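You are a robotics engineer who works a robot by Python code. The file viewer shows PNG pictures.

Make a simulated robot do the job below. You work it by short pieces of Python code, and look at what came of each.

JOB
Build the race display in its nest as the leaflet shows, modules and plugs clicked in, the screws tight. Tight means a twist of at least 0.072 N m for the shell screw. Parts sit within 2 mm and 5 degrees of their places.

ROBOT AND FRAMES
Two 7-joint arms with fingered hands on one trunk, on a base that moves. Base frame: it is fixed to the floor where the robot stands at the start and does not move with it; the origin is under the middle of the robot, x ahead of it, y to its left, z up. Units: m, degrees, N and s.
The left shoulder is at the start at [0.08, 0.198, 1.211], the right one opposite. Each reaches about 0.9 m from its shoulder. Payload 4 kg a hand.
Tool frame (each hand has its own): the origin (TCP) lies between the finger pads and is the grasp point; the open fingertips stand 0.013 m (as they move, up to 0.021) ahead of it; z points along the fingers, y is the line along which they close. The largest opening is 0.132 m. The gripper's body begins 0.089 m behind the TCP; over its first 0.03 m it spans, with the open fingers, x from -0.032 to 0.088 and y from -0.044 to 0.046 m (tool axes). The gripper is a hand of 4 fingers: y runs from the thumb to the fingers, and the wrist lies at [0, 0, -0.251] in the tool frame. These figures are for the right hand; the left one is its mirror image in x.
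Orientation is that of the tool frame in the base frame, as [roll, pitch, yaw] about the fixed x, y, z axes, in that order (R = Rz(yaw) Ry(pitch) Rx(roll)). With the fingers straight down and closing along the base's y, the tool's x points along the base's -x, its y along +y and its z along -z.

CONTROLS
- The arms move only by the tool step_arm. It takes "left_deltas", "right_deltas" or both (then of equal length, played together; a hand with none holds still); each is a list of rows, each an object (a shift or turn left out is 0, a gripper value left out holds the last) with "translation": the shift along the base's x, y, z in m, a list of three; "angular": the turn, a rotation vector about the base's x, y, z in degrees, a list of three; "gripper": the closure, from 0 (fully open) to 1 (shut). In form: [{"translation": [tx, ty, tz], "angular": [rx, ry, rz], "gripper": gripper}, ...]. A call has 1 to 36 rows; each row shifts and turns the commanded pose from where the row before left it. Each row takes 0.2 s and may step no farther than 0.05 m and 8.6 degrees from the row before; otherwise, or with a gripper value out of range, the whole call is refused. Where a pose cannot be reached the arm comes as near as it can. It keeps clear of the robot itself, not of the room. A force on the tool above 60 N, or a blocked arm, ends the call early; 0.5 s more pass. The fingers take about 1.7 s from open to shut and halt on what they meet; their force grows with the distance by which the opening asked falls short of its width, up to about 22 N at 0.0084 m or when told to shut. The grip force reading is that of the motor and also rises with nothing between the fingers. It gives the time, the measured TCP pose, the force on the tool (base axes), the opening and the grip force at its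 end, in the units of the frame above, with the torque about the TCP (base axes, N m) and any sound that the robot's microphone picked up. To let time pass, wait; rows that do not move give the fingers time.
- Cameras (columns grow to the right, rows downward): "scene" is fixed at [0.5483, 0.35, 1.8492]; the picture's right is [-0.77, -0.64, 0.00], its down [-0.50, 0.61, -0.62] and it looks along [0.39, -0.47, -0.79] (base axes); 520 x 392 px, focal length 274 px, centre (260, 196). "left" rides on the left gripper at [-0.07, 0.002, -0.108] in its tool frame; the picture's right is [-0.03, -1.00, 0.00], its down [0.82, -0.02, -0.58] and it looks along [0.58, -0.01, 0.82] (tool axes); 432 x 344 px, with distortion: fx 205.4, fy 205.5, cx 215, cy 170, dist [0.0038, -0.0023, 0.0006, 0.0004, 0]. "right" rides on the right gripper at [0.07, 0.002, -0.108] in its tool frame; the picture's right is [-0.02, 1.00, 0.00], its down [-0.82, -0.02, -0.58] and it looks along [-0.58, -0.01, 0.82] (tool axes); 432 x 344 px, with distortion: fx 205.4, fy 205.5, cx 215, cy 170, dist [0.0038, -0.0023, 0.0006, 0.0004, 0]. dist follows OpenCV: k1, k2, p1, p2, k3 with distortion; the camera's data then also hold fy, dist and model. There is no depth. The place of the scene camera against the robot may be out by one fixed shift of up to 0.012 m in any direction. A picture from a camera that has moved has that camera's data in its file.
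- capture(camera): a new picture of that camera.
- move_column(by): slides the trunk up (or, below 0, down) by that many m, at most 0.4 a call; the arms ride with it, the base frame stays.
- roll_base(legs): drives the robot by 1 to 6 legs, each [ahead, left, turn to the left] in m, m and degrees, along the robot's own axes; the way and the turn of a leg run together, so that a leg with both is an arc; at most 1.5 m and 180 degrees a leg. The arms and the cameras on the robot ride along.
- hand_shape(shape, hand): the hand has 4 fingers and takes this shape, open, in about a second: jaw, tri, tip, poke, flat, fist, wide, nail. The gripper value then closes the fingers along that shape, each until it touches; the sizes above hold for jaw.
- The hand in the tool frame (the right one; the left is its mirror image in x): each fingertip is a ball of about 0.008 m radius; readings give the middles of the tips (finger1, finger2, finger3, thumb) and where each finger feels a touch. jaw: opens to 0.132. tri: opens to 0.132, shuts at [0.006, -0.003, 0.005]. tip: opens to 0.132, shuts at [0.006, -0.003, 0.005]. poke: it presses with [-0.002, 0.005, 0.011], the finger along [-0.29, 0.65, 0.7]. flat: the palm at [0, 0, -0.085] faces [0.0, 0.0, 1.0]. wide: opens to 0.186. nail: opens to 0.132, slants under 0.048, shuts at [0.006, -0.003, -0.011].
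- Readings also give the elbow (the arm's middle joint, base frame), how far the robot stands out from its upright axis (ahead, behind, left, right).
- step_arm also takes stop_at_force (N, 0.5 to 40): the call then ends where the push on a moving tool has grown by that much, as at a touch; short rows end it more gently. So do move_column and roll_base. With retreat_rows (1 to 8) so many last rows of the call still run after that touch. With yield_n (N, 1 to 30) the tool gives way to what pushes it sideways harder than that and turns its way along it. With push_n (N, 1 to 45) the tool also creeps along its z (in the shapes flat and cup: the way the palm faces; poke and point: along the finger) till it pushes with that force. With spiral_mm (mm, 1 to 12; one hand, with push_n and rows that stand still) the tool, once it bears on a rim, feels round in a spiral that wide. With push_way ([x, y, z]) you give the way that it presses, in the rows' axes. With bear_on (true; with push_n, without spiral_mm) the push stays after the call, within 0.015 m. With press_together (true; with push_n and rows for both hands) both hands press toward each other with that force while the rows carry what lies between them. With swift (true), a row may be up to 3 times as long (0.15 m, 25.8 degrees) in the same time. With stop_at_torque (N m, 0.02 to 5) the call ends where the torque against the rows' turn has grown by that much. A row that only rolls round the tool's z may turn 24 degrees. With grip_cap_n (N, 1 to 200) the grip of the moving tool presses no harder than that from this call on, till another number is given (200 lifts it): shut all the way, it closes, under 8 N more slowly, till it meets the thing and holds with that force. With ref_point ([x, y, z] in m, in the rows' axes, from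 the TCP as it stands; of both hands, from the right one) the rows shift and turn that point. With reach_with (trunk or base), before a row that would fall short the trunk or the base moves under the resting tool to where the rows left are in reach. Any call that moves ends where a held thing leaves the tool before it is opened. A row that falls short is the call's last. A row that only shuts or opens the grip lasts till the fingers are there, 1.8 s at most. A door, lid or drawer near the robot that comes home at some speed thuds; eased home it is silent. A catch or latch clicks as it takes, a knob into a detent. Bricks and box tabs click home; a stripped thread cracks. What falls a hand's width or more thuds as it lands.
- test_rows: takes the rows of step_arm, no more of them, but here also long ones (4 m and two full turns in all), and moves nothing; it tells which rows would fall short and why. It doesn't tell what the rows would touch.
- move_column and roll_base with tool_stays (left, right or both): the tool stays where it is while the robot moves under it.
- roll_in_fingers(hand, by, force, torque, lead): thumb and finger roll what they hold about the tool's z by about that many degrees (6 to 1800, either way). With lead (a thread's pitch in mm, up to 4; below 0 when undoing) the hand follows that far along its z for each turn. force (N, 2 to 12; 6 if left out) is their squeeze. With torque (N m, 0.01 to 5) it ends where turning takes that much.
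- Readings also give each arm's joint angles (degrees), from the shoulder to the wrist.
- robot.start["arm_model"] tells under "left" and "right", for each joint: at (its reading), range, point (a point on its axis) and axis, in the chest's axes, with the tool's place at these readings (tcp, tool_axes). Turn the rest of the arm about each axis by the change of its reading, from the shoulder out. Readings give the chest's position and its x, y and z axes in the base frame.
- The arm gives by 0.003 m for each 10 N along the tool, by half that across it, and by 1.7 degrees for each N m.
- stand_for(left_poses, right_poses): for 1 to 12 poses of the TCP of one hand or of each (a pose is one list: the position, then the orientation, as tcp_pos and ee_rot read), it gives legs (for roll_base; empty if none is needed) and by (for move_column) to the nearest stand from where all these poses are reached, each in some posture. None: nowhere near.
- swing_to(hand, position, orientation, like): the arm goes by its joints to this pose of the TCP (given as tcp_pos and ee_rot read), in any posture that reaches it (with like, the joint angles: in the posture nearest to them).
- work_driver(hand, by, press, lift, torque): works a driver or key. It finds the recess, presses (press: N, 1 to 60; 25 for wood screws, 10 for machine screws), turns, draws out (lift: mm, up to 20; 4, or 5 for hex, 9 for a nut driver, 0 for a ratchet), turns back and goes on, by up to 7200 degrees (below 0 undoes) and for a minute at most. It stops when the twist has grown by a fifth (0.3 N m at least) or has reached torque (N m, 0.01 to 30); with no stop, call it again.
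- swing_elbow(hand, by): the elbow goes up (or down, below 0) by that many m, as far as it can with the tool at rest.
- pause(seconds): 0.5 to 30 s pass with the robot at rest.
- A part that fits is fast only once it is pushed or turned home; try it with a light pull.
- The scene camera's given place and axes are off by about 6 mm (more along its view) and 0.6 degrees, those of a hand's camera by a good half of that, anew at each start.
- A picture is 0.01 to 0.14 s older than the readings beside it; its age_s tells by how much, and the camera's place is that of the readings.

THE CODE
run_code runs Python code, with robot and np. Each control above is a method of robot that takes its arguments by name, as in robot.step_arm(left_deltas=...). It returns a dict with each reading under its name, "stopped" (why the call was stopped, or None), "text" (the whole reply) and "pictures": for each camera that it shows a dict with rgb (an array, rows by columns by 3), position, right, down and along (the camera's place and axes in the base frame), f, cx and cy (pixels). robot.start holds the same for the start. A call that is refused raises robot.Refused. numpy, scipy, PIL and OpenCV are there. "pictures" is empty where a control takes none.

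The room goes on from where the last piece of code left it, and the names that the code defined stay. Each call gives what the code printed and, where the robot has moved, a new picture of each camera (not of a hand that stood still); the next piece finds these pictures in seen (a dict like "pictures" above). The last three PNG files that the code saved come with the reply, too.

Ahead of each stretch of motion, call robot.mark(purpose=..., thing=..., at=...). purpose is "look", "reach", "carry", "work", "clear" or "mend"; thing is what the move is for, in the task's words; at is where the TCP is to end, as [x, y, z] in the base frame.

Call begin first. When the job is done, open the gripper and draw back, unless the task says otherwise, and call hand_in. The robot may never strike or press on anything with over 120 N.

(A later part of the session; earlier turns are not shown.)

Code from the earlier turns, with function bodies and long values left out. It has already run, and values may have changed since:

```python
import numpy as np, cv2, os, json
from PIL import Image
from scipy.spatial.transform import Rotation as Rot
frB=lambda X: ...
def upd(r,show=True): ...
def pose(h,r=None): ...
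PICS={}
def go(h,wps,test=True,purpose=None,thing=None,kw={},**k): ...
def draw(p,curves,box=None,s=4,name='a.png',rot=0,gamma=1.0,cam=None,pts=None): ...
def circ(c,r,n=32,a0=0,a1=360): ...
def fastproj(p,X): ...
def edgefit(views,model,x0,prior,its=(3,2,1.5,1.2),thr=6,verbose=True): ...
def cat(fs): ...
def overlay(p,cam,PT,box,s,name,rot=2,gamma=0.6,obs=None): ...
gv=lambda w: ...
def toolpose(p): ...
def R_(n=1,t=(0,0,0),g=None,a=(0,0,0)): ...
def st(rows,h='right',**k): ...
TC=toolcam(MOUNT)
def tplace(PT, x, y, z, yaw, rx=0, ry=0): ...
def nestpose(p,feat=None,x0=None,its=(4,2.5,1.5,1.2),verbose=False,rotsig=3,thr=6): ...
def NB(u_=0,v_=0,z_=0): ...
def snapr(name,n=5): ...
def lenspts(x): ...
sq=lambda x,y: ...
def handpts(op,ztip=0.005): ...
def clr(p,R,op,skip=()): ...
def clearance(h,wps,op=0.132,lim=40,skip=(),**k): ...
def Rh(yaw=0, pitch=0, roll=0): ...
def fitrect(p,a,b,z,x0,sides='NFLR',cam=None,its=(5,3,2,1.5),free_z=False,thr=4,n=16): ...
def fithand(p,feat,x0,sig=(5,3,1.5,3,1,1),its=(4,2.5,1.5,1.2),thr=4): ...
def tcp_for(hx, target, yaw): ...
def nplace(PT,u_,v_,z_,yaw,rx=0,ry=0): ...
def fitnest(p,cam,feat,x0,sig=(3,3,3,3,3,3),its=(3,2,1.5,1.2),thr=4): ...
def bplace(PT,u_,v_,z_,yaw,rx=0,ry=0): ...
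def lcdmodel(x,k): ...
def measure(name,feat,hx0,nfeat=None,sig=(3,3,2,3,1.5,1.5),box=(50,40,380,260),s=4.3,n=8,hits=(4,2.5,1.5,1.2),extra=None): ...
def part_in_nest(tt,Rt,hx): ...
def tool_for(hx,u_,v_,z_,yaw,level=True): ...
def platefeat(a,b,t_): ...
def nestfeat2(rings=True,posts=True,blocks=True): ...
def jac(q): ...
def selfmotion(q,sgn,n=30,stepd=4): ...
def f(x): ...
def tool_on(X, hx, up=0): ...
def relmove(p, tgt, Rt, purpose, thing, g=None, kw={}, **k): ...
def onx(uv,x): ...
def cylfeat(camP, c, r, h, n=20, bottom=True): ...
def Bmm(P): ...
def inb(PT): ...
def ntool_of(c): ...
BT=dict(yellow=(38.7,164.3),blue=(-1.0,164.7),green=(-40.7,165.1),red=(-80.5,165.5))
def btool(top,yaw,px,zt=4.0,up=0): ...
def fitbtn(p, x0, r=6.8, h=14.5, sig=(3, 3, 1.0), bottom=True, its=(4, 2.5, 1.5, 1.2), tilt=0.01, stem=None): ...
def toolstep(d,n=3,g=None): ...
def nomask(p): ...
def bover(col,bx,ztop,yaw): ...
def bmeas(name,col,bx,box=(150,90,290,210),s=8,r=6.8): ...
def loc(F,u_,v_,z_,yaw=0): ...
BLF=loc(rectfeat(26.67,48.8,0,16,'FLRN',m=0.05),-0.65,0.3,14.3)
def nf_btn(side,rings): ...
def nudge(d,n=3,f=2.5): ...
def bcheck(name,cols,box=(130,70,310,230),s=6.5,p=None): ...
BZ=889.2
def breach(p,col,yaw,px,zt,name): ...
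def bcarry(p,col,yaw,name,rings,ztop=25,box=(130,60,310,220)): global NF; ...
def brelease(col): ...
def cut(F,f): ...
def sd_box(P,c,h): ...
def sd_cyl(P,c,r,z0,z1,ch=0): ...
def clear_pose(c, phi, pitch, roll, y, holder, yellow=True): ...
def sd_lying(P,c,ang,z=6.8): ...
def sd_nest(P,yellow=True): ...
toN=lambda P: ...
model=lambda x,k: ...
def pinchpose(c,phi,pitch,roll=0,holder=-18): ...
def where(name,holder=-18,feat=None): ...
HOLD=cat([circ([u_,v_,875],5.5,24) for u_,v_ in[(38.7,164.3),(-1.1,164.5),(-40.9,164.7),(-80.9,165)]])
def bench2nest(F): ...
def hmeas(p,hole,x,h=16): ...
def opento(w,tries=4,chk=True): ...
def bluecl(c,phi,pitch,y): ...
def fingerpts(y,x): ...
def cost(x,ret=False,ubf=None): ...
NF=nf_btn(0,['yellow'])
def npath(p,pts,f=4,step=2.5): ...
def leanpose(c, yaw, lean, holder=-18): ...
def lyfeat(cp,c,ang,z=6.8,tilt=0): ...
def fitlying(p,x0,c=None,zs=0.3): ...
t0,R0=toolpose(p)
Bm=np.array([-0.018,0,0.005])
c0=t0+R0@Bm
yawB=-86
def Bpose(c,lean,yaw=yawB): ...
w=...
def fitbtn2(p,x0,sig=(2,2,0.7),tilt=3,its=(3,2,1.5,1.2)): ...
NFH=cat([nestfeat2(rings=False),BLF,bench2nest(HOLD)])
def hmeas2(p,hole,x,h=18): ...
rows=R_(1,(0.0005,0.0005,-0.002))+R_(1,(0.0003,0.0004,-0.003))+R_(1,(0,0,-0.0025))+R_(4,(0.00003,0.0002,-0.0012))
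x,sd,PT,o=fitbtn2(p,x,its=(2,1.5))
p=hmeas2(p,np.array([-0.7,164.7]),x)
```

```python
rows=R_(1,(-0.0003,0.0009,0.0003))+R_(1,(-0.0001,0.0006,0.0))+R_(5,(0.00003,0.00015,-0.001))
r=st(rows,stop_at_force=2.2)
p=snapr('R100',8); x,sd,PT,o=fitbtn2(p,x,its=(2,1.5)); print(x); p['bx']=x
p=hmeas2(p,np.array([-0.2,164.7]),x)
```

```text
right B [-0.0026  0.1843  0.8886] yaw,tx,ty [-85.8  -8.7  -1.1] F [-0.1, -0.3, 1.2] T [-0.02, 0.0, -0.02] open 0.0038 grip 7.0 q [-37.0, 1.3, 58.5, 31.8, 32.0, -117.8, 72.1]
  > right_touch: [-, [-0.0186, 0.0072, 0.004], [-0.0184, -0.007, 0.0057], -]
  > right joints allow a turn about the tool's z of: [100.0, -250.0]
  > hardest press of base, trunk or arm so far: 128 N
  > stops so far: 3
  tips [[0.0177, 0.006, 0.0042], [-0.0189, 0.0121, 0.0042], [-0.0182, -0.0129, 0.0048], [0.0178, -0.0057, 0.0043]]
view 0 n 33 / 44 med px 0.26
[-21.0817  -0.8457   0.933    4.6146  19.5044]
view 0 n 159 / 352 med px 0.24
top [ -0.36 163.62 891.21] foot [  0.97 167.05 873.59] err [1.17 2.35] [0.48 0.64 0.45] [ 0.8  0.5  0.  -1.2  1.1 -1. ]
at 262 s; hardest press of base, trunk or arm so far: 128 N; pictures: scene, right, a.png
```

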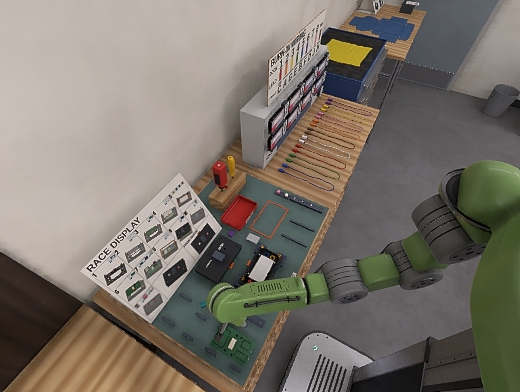

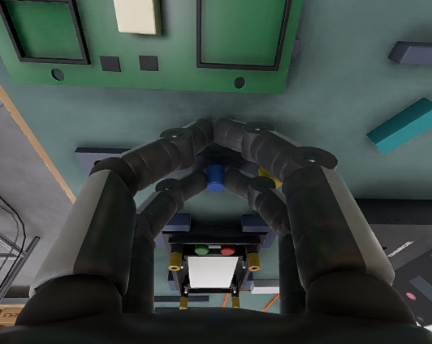

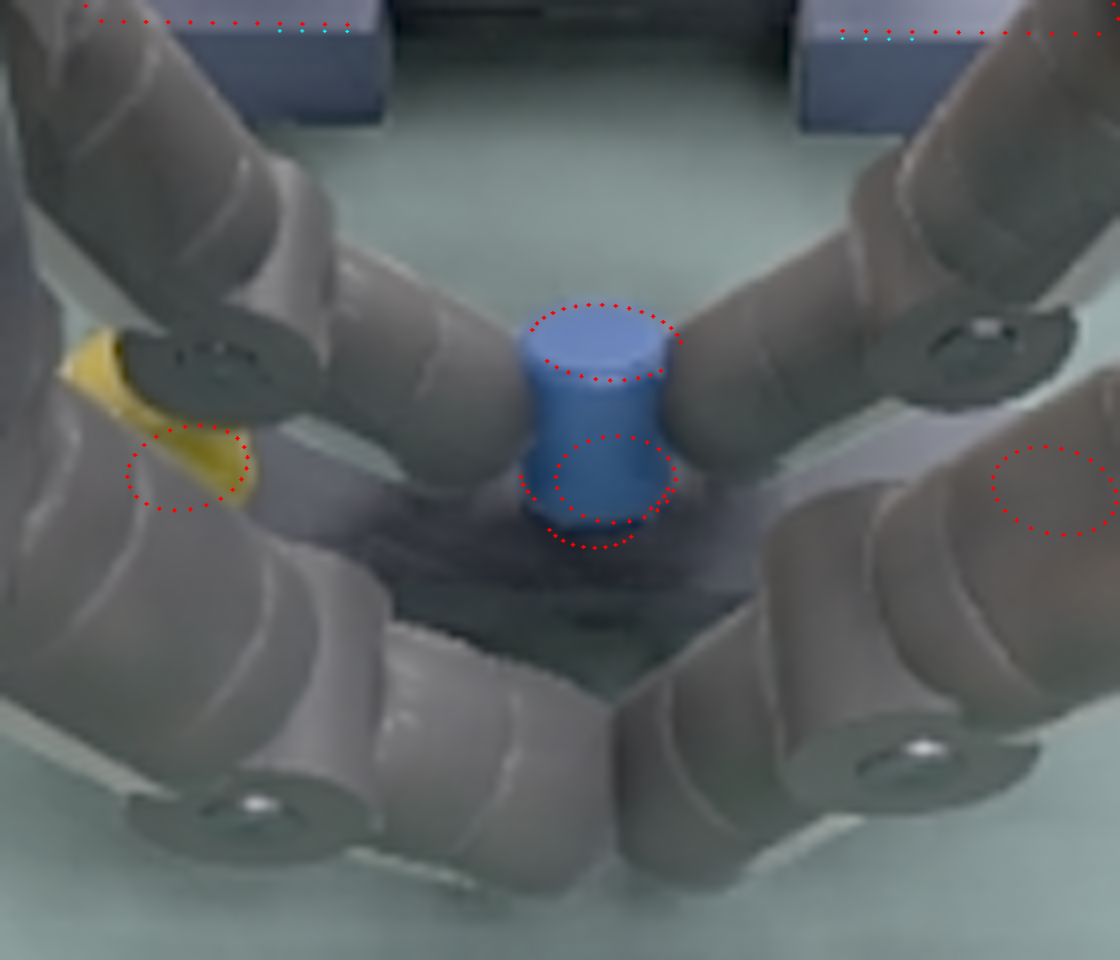

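```python
opento(0.020)
p=snapr('R101',6); x,sd,PT,o=fitbtn(p,[-18.5,0,2,0,9],sig=(3,3,1.5),tilt=5); print(x,sd)
overlay(p,TC,PT,(150,110,290,230),8,'a.png',gamma=0.7,obs=o)
```

```text
pairs open 20.0 19.1 touch None
view 0 n 39 / 44 med px 0.24
[-18.9018   0.6078   3.143   -3.3718   3.8454] [1.1153 0.2198 1.0613 1.5155 3.5213]
at 264 s; hardest press of base, trunk or arm so far: 128 N; pictures: scene, right, a.png
```

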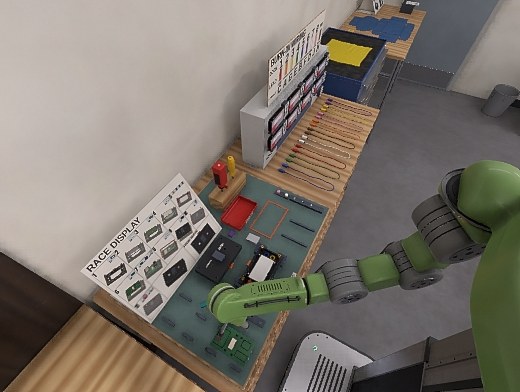

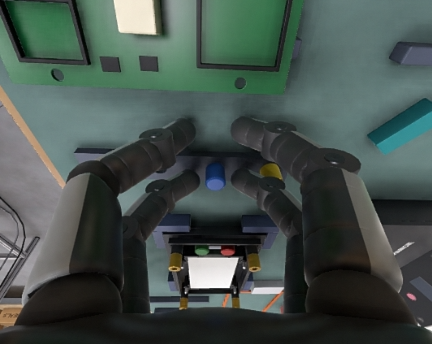

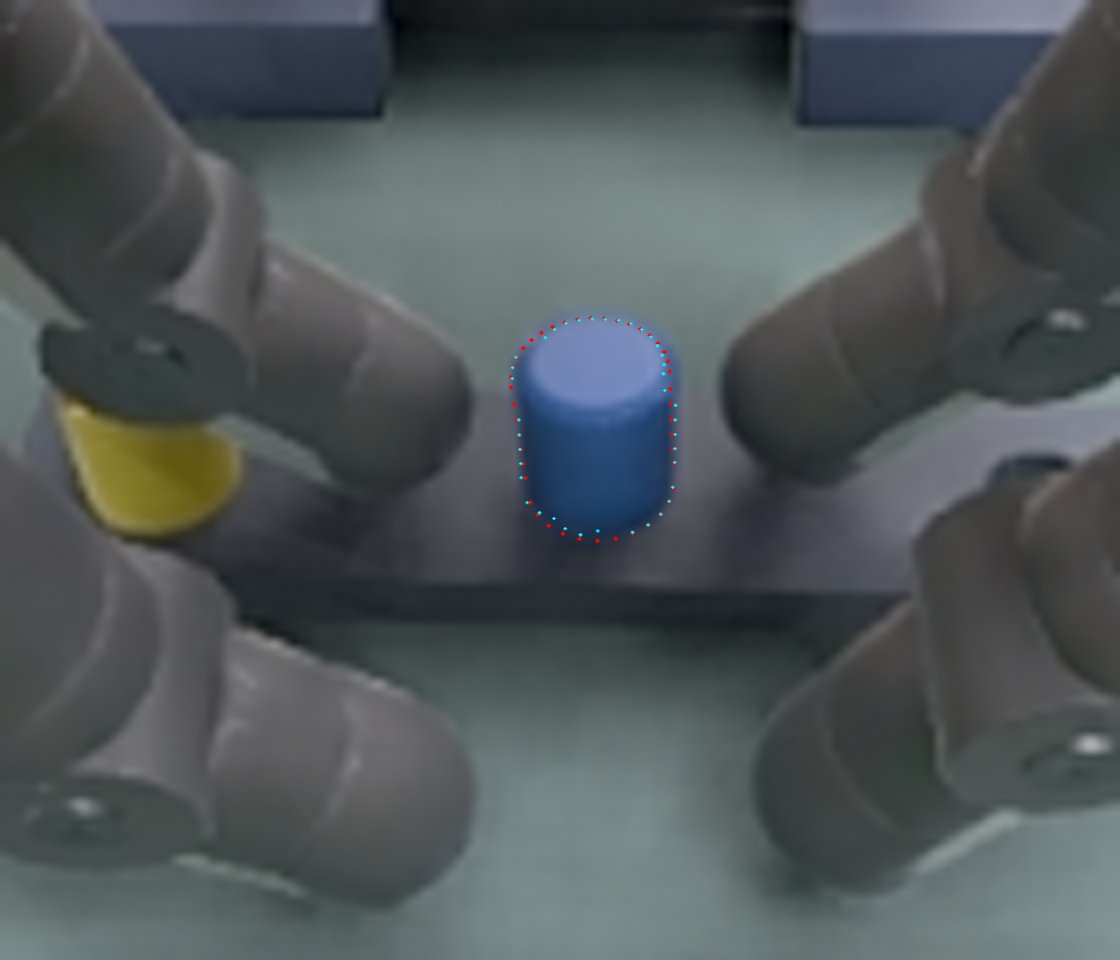

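```python
t0,R0=PICS['R100']['ntool']; x=PICS['R101']; 
BT['blue']=(-0.3,164.8)
t,R=btool(frB(np.r_[BT['blue'],BZ]/1000),-71,18,3.0)
r=go('right',[(t0+[0,0,0.013]+0.1*(t-t0),R0,gv(0.0225)),(t+[0,0,0.012],R),(t,R)],purpose='reach',thing='blue button',start=(t0,R0),smooth=0.01)
q=snapr('R102',6); x,sd,PT,o=fitbtn(q,[18,0,3],sig=(3,3,0.7)); print(x,sd); q['bx']=x
overlay(q,TC,PT,(160,85,270,165),10,'a.png',gamma=0.8,obs=o)
```

```text
right B [0.0045 0.1459 0.8926] yaw,tx,ty [-71.2   0.1   0.1] F [1.1, 0.2, 1.0] T [0.05, 0.03, 0.02] open 0.0226 grip 0.2 q [-28.2, -8.0, 62.7, 39.4, 38.4, -115.2, 47.7]
  > right joints allow a turn about the tool's z of: [130.0, -230.0]
  > hardest press of base, trunk or arm so far: 128 N
  > stops so far: 3
view 0 n 42 / 44 med px 0.66
[18.8263  1.0529  3.9453  0.     -0.0001] [0.3349 0.143  0.6368 0.01   0.01  ]
at 265 s; hardest press of base, trunk or arm so far: 128 N; pictures: scene, right, a.png
```

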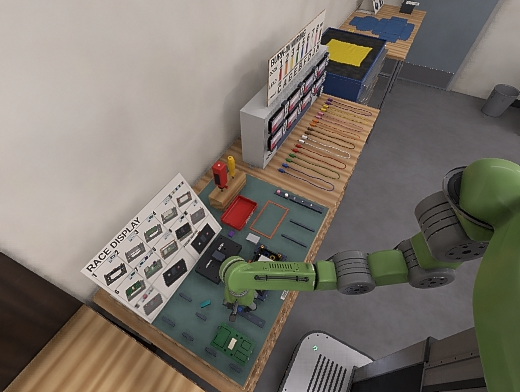

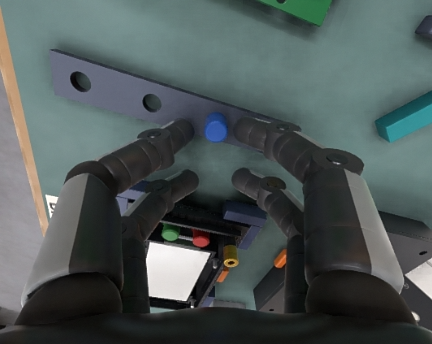

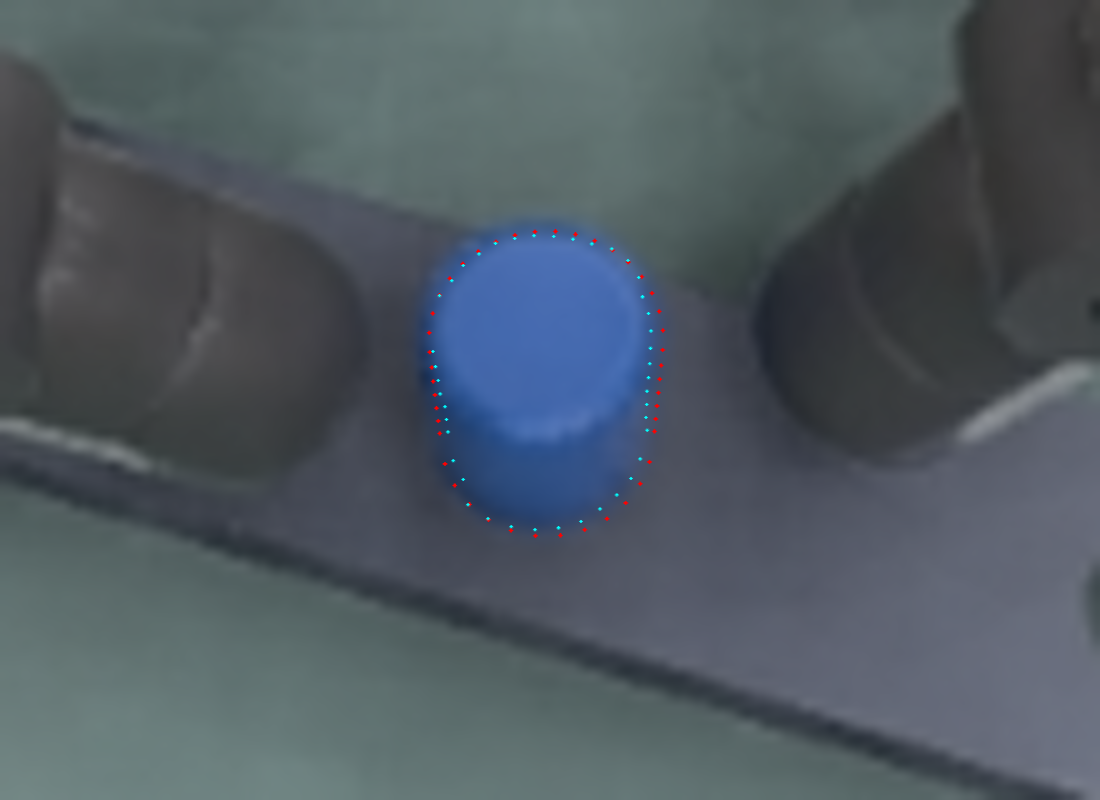

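```python
def bcarry(p,col,yaw,name,rings,ztop=25,box=(130,60,310,220),side=0):
    global NF
    r=st(R_(1,g=1.0),grip_cap_n=7)
    q=snapr(name+'a',4); x,sd,PT,o=fitbtn(nomask(q),p['bx'],tilt=1,sig=(1,1,0.3),its=(2.5,1.5,1.2)); print('in hand',x.round(2))
    t0=frB(np.r_[BT[col],BZ]/1000)-pose('right')[1]@(p['bx'][:3]/1000); R0=pose('right')[1]
    t,R=bover(col,x,ztop,yaw)
    r=go('right',[(t0+[0,0,0.012],R0),(t0+[0,0,0.047]+0.12*np.r_[(t-t0)[:2],0],R),(np.r_[t[:2],0.938],R),(t+[0,0,0.01],R),(t,R)],purpose='carry',thing=col+' button',start=(t0,R0),smooth=0.012,vmax=0.033)
    NF=cut(nf_btn(0,rings),lambda P:P[:,1]*side>-10)
    return bmeas(name,col,x,box=box,s=6.5)
r=st(toolstep([0.7,0.9,0.7],n=1))
q=snapr('R102b',6); x,sd,PT,o=fitbtn(q,[18.1,0.1,3.2],sig=(3,3,0.4)); print(x); q['bx']=x
p=bcarry(q,'blue',-72,'R103',['blue','yellow'],ztop=27,side=-1)
```

```text
right B [0.0052 0.1466 0.8912] yaw,tx,ty [-71.3   0.2   0.1] F [0.2, 0.0, 0.2] T [-0.01, 0.01, -0.02] open 0.0226 grip 0.1 q [-28.3, -7.5, 62.3, 39.1, 38.2, -114.9, 47.8]
  > right joints allow a turn about the tool's z of: [130.0, -230.0]
  > hardest press of base, trunk or arm so far: 128 N
  > stops so far: 3
  tips [[0.0174, 0.0181, 0.0046], [-0.0186, 0.0187, 0.0049], [-0.0182, -0.0192, 0.0046], [0.0184, -0.0198, 0.0055]]
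view 0 n 41 / 44 med px 0.23
[17.865   0.0677  3.2252  0.      0.    ]
right B [0.0049 0.1466 0.8909] yaw,tx,ty [-71.3   0.2   0.1] F [0.4, -1.6, 0.2] T [0.01, 0.0, 0.01] open 0.0089 grip 1.0 q [-28.3, -7.6, 62.4, 39.1, 38.2, -114.9, 47.8]
  > left_mean force: [-0.08, -0.01, 0.01]
  > right_mean force: [-0.2, -0.05, 0.23]
  > right_touch: [[0.0186, 0.007, 0.0048], -, -, [0.0184, -0.0068, 0.0053]]
  > right joints allow a turn about the tool's z of: [130.0, -230.0]
  > hardest press of base, trunk or arm so far: 128 N
  > stops so far: 3
  tips [[0.0183, 0.015, 0.0052], [-0.0187, 0.0057, 0.0055], [-0.018, -0.0093, 0.0046], [0.018, -0.0135, 0.0056]]
view 0 n 41 / 44 med px 0.39
in hand [17.54 -0.06  3.24  0.06 -0.11]
right B [ 0.0218 -0.0756  0.9059] yaw,tx,ty [-71.7  -0.3   0.1] F [1.1, -0.2, -0.5] T [-0.06, 0.04, -0.01] open 0.0086 grip 7.1 q [1.6, -18.3, 68.6, 46.6, 40.3, -119.5, 20.8]
  > right_touch: [[0.019, 0.0068, 0.0042], -, -, [0.0175, -0.0068, 0.0043]]
  > right joints allow a turn about the tool's z of: [160.0, -200.0]
  > hardest press of base, trunk or arm so far: 128 N
  > stops so far: 3
view 0 n 33 / 44 med px 0.31
view 0 n 120 / 188 med px 0.41
in hand [16.8   0.25  3.16 -1.34  2.3 ] corr [-0.1  0.3 -0.4 -1.1 -0.2 -1.1] [0.33 0.33 0.24 2.53 2.37 1.7 ]
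top [ 14.53 -64.18  25.14] foot [ 13.94 -63.78   9.15] err [0.94 0.22]
at 270 s; hardest press of base, trunk or arm so far: 128 N; pictures: scene, right, a.png
```

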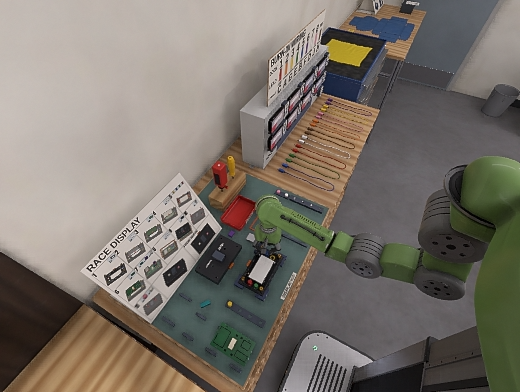

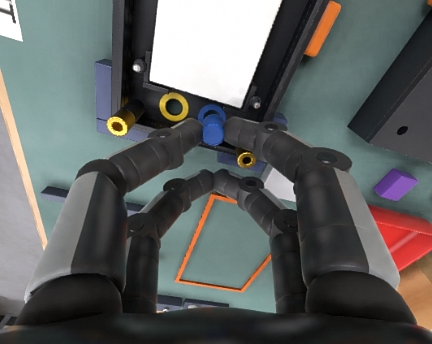

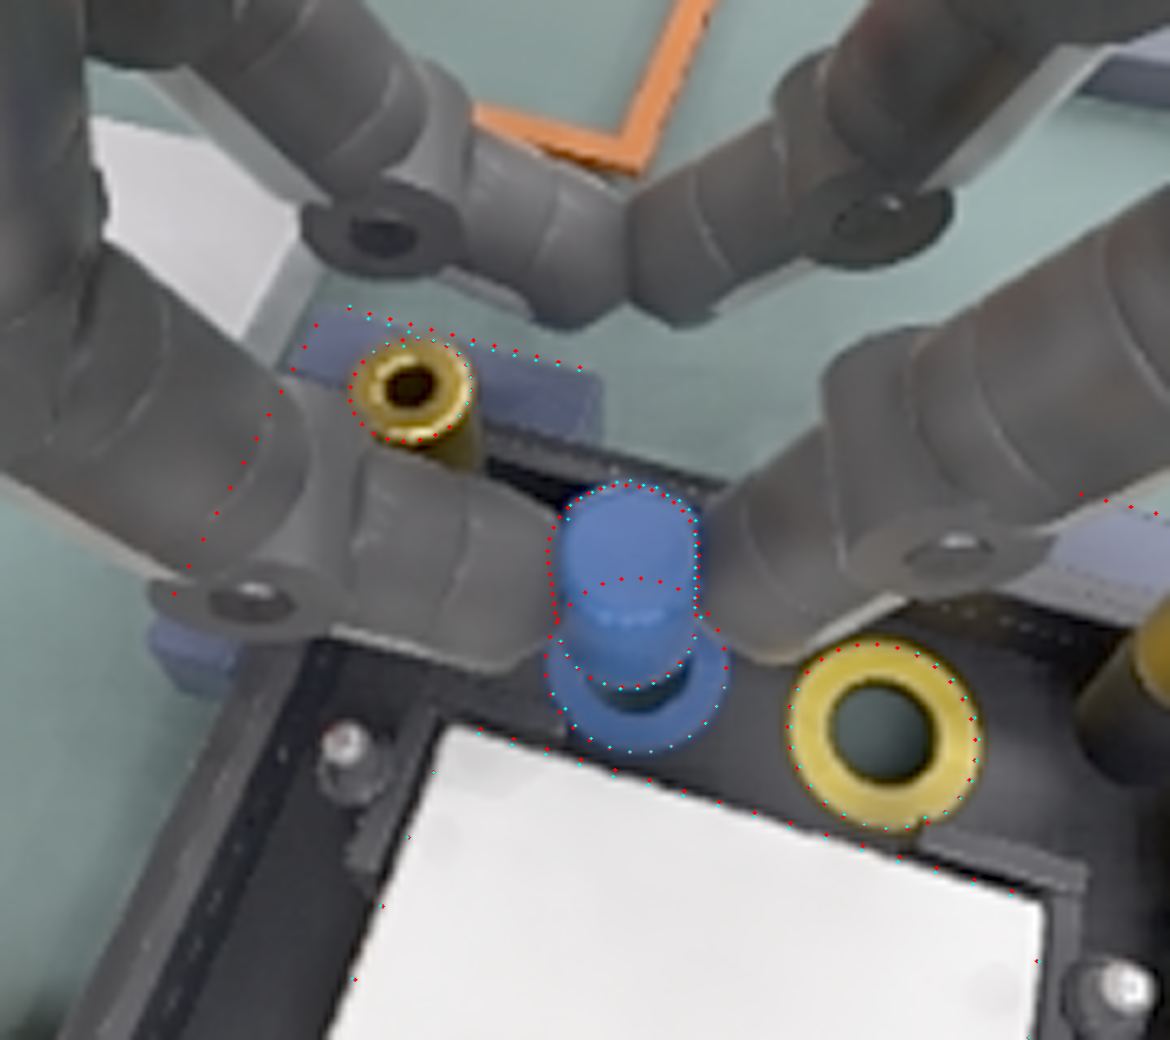

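```python
r=nudge([-0.95,-0.1,-7.7],f=2.2)
p=bmeas('R104','blue',p['bx'],box=(150,80,290,190),s=8)
```

```text
right B [ 0.0214 -0.0762  0.8986] yaw,tx,ty [-71.8  -0.3   0.1] F [0.6, -0.5, 1.6] T [0.05, -0.01, -0.03] open 0.0086 grip 7.2 q [1.5, -18.2, 67.6, 46.6, 39.6, -118.1, 20.2]
  > right_touch: [[0.0203, 0.0088, 0.0052], -, -, [0.0172, -0.0073, 0.0042]]
  > right joints allow a turn about the tool's z of: [160.0, -200.0]
  > hardest press of base, trunk or arm so far: 128 N
  > stops so far: 3
  tips [[0.0183, 0.0121, 0.0035], [-0.0182, 0.0054, 0.0036], [-0.0179, -0.0071, 0.0039], [0.0179, -0.0133, 0.0049]]
view 0 n 32 / 44 med px 0.32
view 0 n 102 / 188 med px 0.26
in hand [16.56  0.1   3.15 -0.89  3.13] corr [-0.1 -0.3  0.2 -1.1 -0.5 -0.8] [0.31 0.31 0.21 2.5  2.3  1.67]
top [ 13.25 -65.27  17.92] foot [ 12.73 -64.6    1.94] err [-0.27 -0.6 ]
at 271 s; hardest press of base, trunk or arm so far: 128 N; pictures: scene, right, a.png
```

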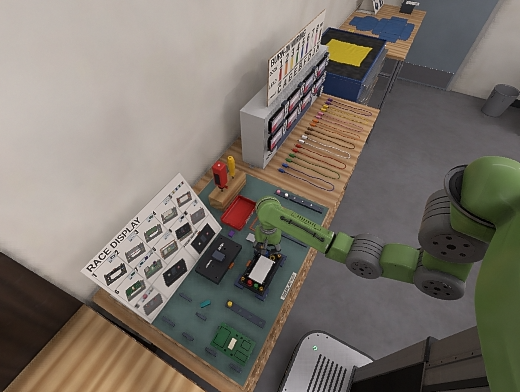

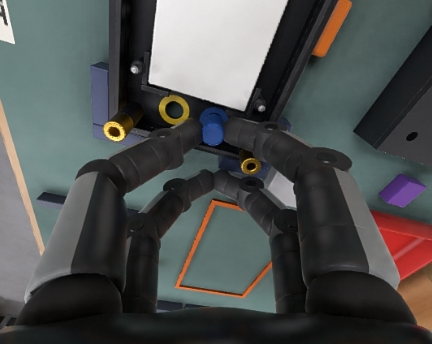

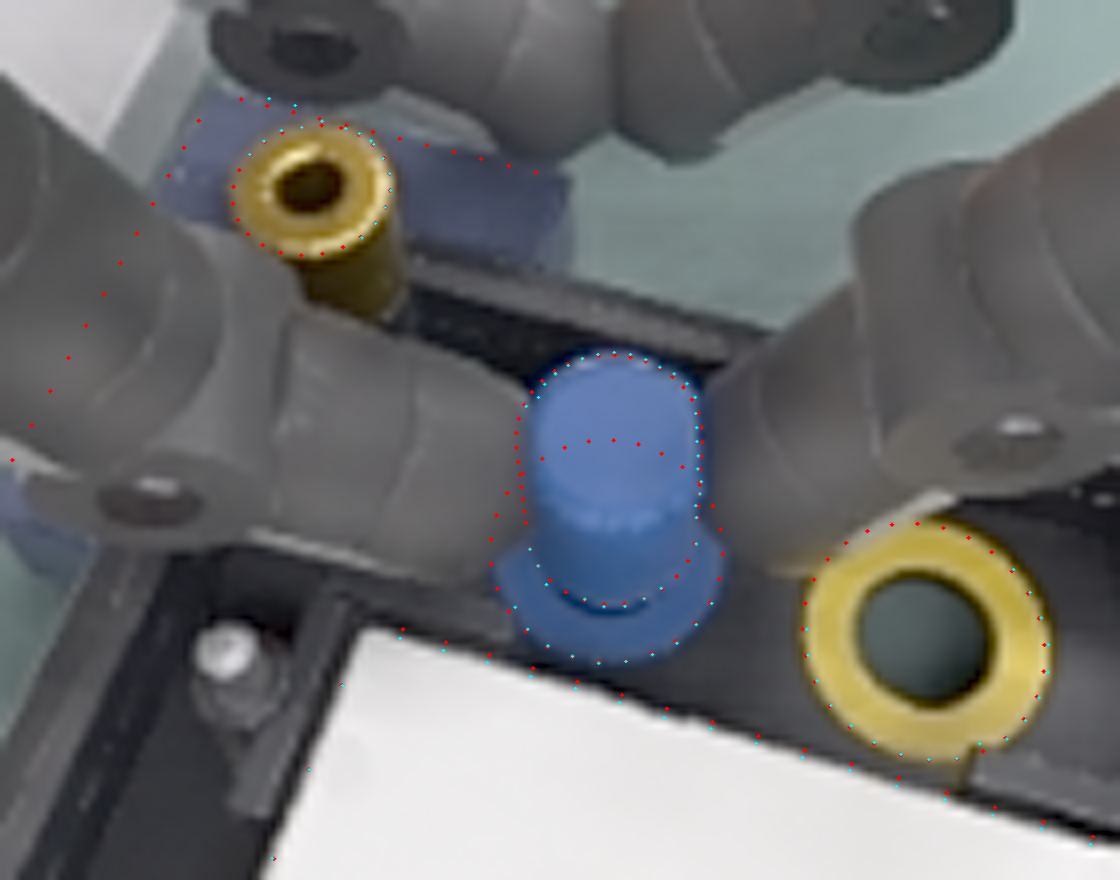

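```python
def brelease(col):
    robot.mark(purpose='clear',thing=col+' button',at=[float(x) for x in pose('right')[0]+[0,0,0.038]])
    for i in range(4):
        r=upd(robot.step_arm(right_deltas=R_(1 if i==0 else 2,g=gv(0.019))))
        T=np.array(r['right_fingertips']); a=T[0,1]-T[3,1]-0.016; tc=r.get('right_touch'); print('A pair %.1f'%(a*1000),tc)
        if a>0.0142: break
    else: raise RuntimeError('not open')
    st(R_(1,(0,0,0.004))+R_(1,(0,0,0.011),g=gv(0.0225))+R_(1,(0,0,0.015))+R_(1,(0,0,0.008)))
brelease('blue'); NF=cut(nf_btn(0,['yellow']),lambda P:P[:,1]<10)
p=bcheck('R105',['blue'],box=(130,30,310,190))
```

```text
A pair 18.4 [[0.0232, 0.0179, 0.0073], None, None, [0.0132, -0.0217, 0.0084]]
right B [ 0.0213 -0.0748  0.9354] yaw,tx,ty [-71.7  -0.2   0. ] F [0.4, -0.6, 0.5] T [0.01, 0.02, 0.02] open 0.0224 grip 0.0 q [1.5, -20.3, 74.2, 46.5, 43.5, -124.8, 24.1]
  > right joints allow a turn about the tool's z of: [150.0, -210.0]
  > hardest press of base, trunk or arm so far: 128 N
  > stops so far: 3
  tips [[0.0172, 0.0189, 0.0045], [-0.018, 0.0189, 0.0048], [-0.0181, -0.0187, 0.0051], [0.0187, -0.0187, 0.0048]]
view 0 n 111 / 160 med px 0.21
view 0 n 32 / 32 med px 0.18
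blue [ 12.17 -64.52  14.28] [0.17 0.5  1.29]
at 274 s; hardest press of base, trunk or arm so far: 128 N; pictures: scene, right, a.png
```

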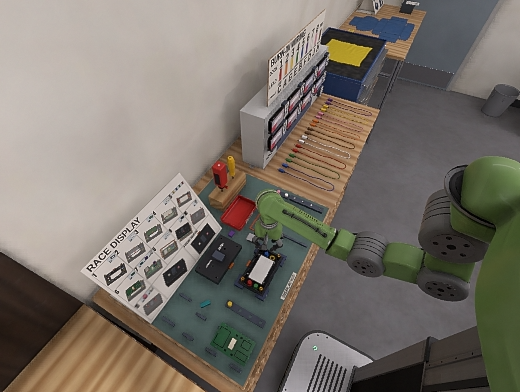

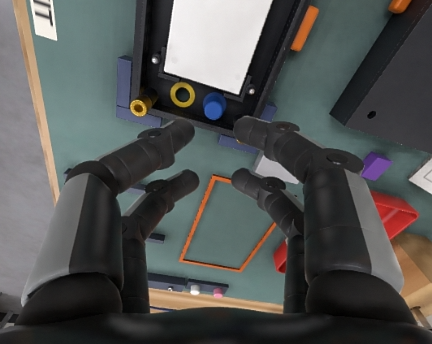

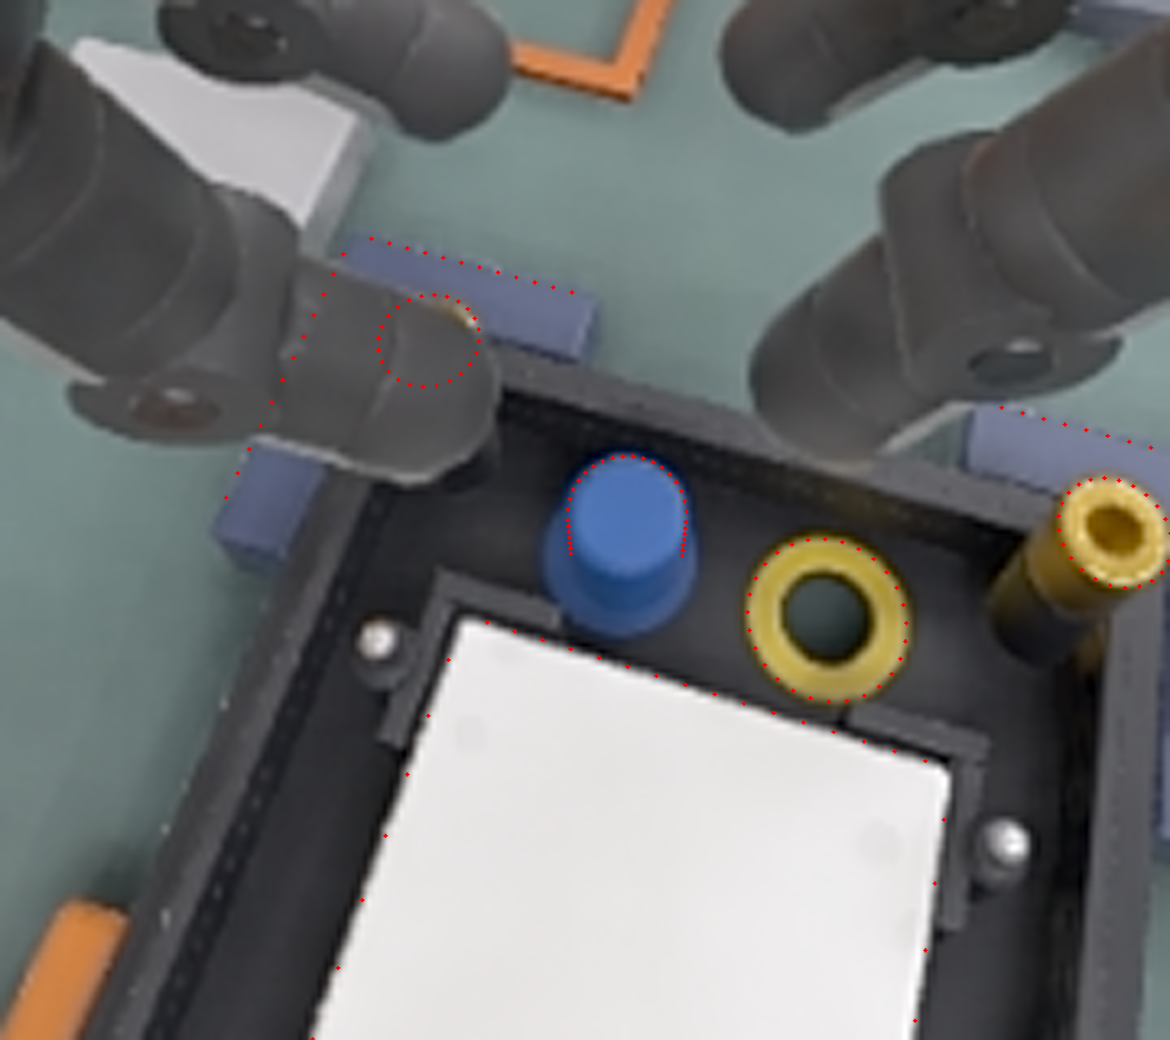

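```python
BT['yellow']=(39.0,164.8)
p=breach(PICS['R105'],'yellow',-109,18,3.5,'R106')
```

```text
right B [0.0325 0.1484 0.8926] yaw,tx,ty [-108.8   -0.1   -0.1] F [0.7, 0.3, 0.1] T [0.0, 0.03, -0.03] open 0.0224 grip 0.1 q [-27.0, -1.1, 64.8, 25.3, 34.4, -108.0, 80.4]
  > right joints allow a turn about the tool's z of: [90.0, -260.0]
  > hardest press of base, trunk or arm so far: 128 N
  > stops so far: 3
view 0 n 43 / 44 med px 0.14
[18.2187  0.4488  3.6351 -0.0001 -0.    ] [0.2687 0.0817 0.5556 0.01   0.01  ]
at 276 s; hardest press of base, trunk or arm so far: 128 N; pictures: scene, right, a.png
```

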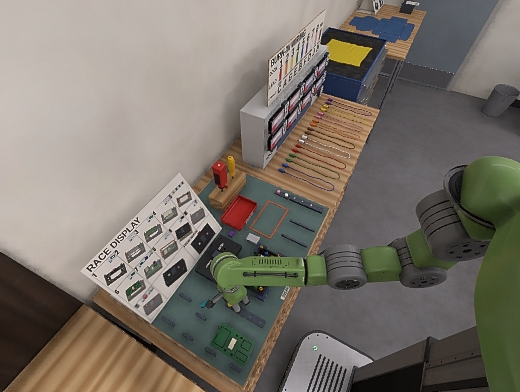

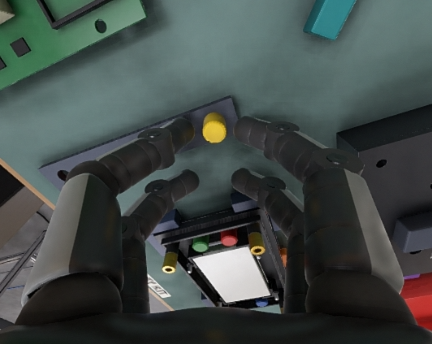

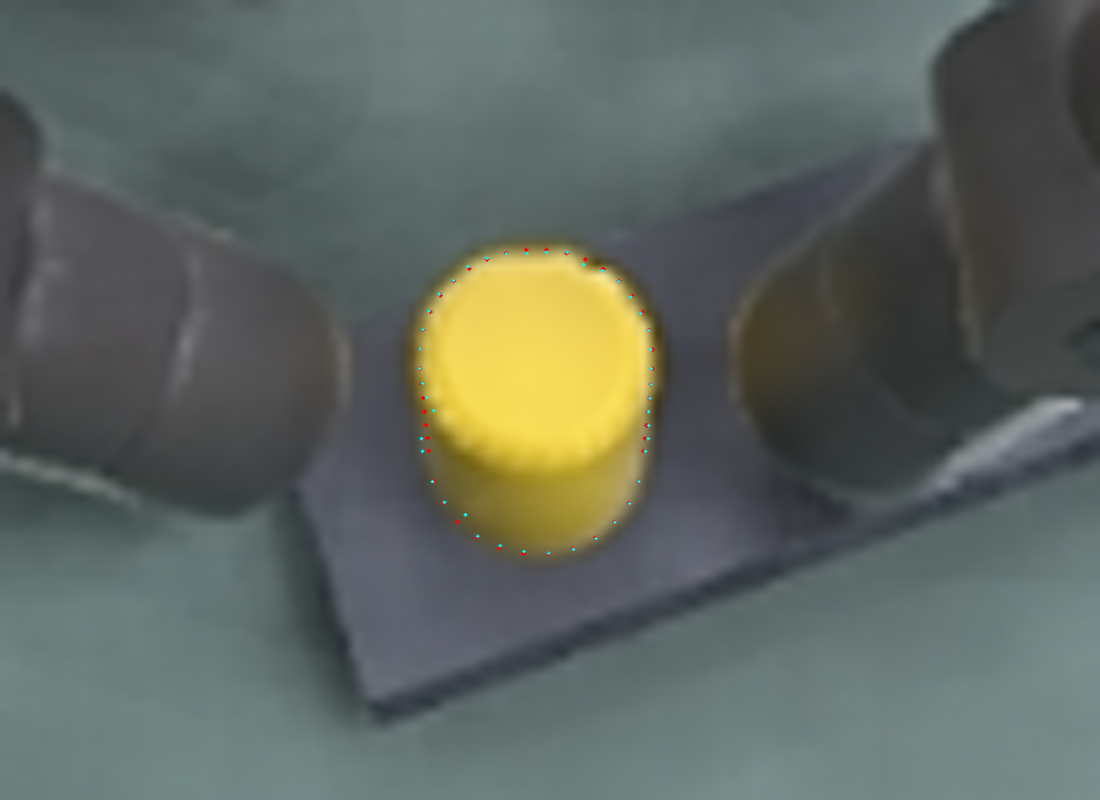

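```python
p=bcarry(PICS['R106'],'yellow',-110,'R107',['yellow'],ztop=27,side=-1)
```

```text
right B [0.0323 0.1488 0.8926] yaw,tx,ty [-108.8   -0.    -0.1] F [1.7, -0.2, 0.1] T [-0.01, -0.01, -0.04] open 0.009 grip 0.2 q [-27.0, -1.3, 64.9, 25.5, 34.4, -107.9, 80.3]
  > left_mean force: [0.23, -0.1, -0.26]
  > right_mean force: [0.09, -0.06, 0.22]
  > right_touch: [[0.0187, 0.0073, 0.0066], -, -, [0.0169, -0.0069, 0.0051]]
  > right joints allow a turn about the tool's z of: [90.0, -260.0]
  > hardest press of base, trunk or arm so far: 128 N
  > stops so far: 3
  tips [[0.0191, 0.0147, 0.0064], [-0.0181, 0.0088, 0.0052], [-0.0185, -0.0086, 0.0047], [0.0188, -0.014, 0.0047]]
view 0 n 42 / 44 med px 0.17
in hand [17.63  0.06  3.61 -0.46  0.01]
right B [-0.0132 -0.0754  0.9099] yaw,tx,ty [-110.2   -0.1    0.3] F [0.5, 1.0, 0.7] T [-0.02, 0.0, 0.05] open 0.0074 grip 7.2 q [1.7, -32.0, 83.4, 42.4, 38.3, -115.2, 56.7]
  > right_touch: [[0.0194, 0.0062, 0.0047], -, -, [0.0175, -0.0064, 0.0051]]
  > right joints allow a turn about the tool's z of: [120.0, -240.0]
  > hardest press of base, trunk or arm so far: 128 N
  > stops so far: 3
view 0 n 27 / 44 med px 0.16
view 0 n 100 / 160 med px 0.27
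in hand [17.22 -0.22  3.57 -0.21  1.16] corr [-0.8 -0.8 -1.   3.1 -0.3  0.6] [0.32 0.33 0.23 2.46 2.29 1.6 ]
top [-10.66 -64.4   27.69] foot [-10.66 -64.04  11.69] err [ 2.34 -0.04]
at 280 s; hardest press of base, trunk or arm so far: 128 N; pictures: scene, right, a.png
```

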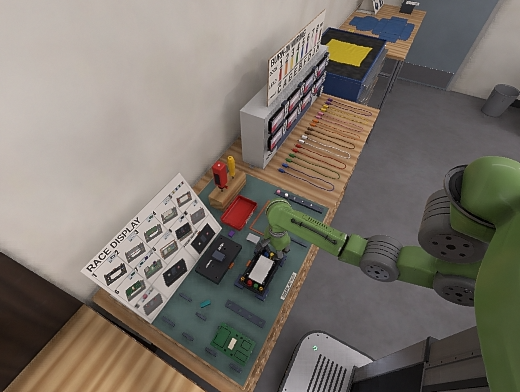

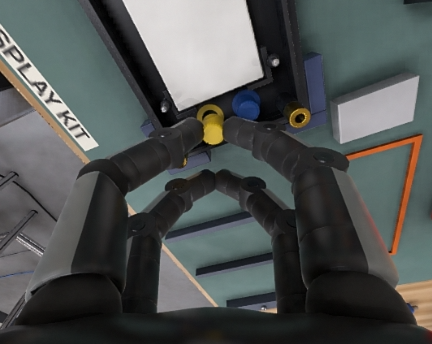

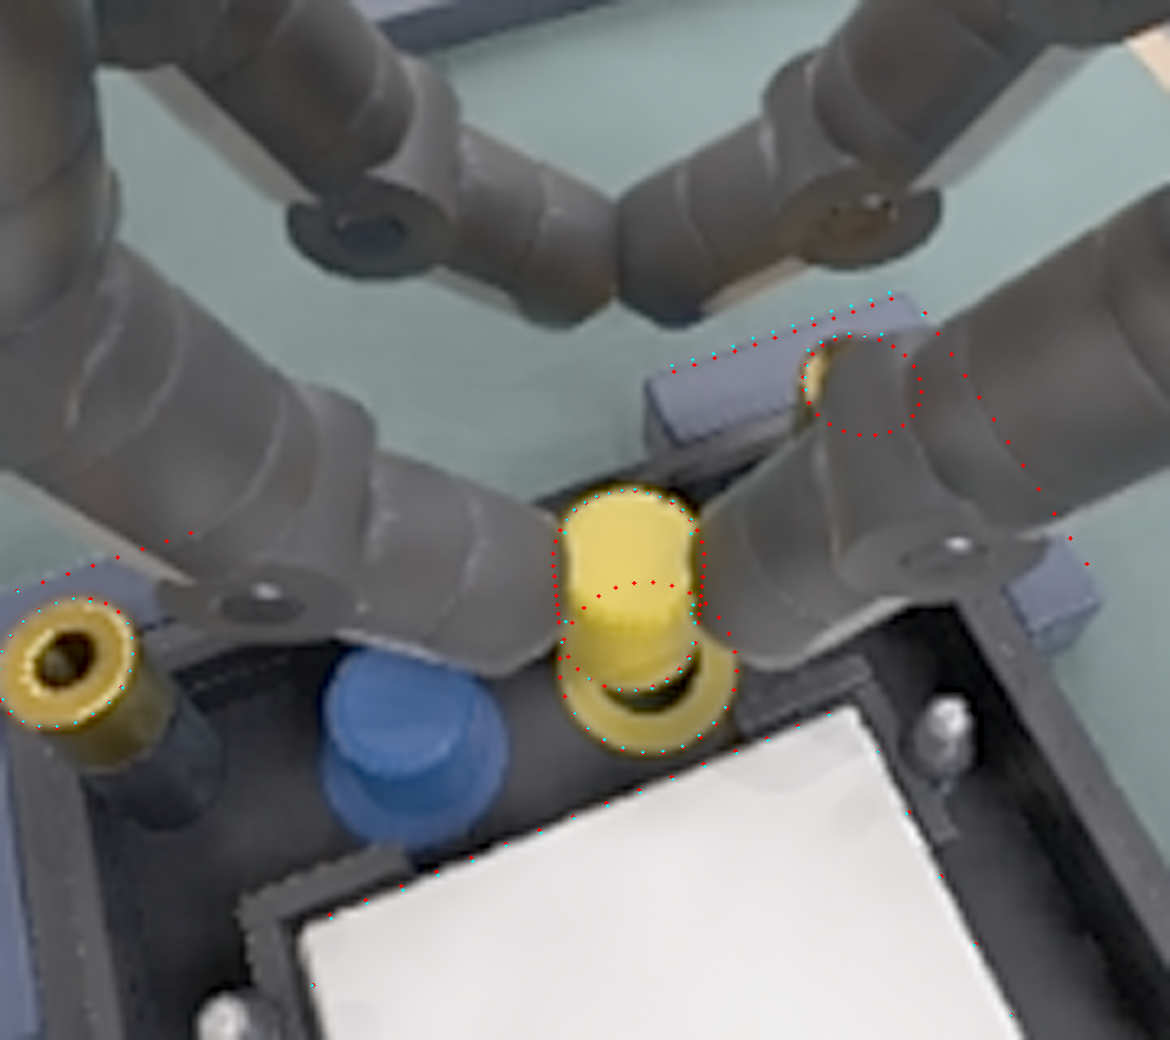

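```python
r=nudge([-2.1,0.05,-6.5],f=2.2)
p=bmeas('R108','yellow',p['bx'],box=(150,80,290,190),s=8)
```

```text
right B [-0.0165 -0.0746  0.9033] yaw,tx,ty [-110.2   -0.2    0.2] F [0.0, -0.3, 0.5] T [0.01, 0.01, -0.02] open 0.0074 grip 7.0 q [1.7, -32.6, 82.8, 43.0, 37.6, -114.0, 56.1]
  > right_touch: [[0.019, 0.0067, 0.0047], -, -, [0.018, -0.0074, 0.0048]]
  > right joints allow a turn about the tool's z of: [120.0, -240.0]
  > hardest press of base, trunk or arm so far: 128 N
  > stops so far: 3
  tips [[0.0179, 0.0122, 0.005], [-0.0172, 0.0059, 0.004], [-0.0186, -0.0058, 0.0044], [0.0191, -0.0127, 0.0056]]
view 0 n 29 / 44 med px 0.13
view 0 n 102 / 160 med px 0.18
in hand [17.25 -0.09  3.59 -0.08  1.2 ] corr [ 0.  -1.  -0.1  1.2  0.9  2.6] [0.29 0.29 0.2  2.42 2.12 1.47]
top [-13.95 -64.48  21.89] foot [-13.9  -64.16   5.89] err [-0.9  -0.16]
at 281 s; hardest press of base, trunk or arm so far: 128 N; pictures: scene, right, a.png
```

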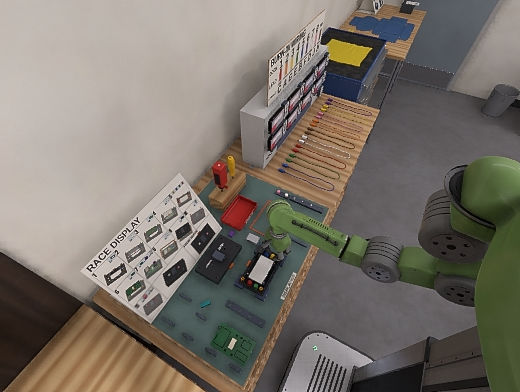

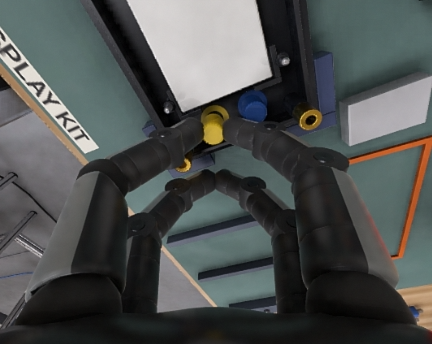

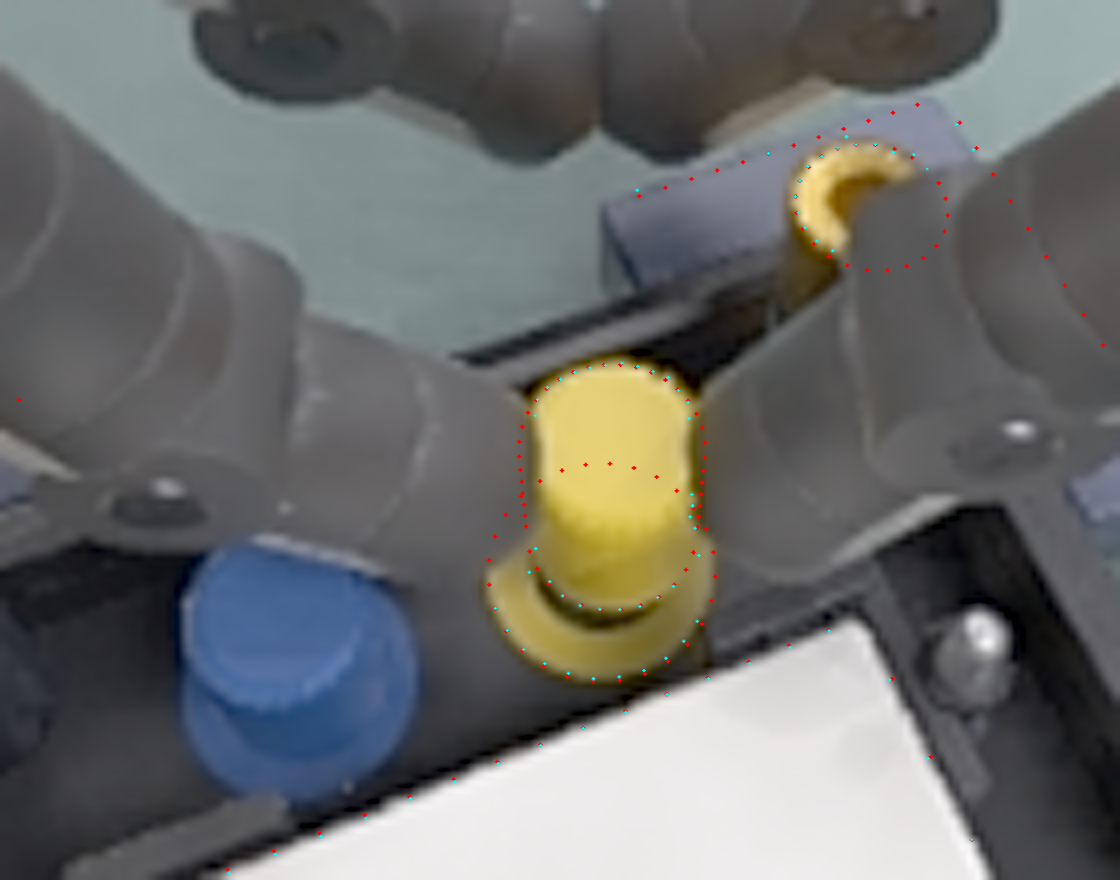

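```python
r=nudge([0.7,0.2,-4.3],f=2.8)
p=bmeas('R109','yellow',p['bx'],box=(150,80,290,190),s=8)
```

```text
right B [-0.0167 -0.075   0.899 ] yaw,tx,ty [-110.2   -0.1    0.1] F [0.6, -1.5, 1.7] T [0.03, -0.04, 0.04] open 0.0074 grip 4.1 q [1.9, -32.1, 82.0, 42.7, 37.3, -113.3, 55.6]
  > right_touch: [[0.0206, 0.0099, 0.0064], -, -, [0.0198, -0.0087, 0.0063]]
  > right joints allow a turn about the tool's z of: [120.0, -240.0]
  > hardest press of base, trunk or arm so far: 128 N
  > stops so far: 3
  tips [[0.017, 0.013, 0.0055], [-0.0172, 0.0059, 0.004], [-0.0173, -0.0058, 0.0048], [0.0181, -0.0126, 0.0048]]
view 0 n 31 / 44 med px 0.21
view 0 n 96 / 160 med px 0.25
in hand [17.25  0.25  3.62 -1.52  0.96] corr [ 0.2 -1.3 -0.6  1.3  1.   3.3] [0.29 0.29 0.2  2.52 2.2  1.49]
top [-12.95 -65.35  17.64] foot [-13.3  -64.94   1.65] err [-0.3  -0.94]
at 282 s; hardest press of base, trunk or arm so far: 128 N; pictures: scene, right, a.png
```

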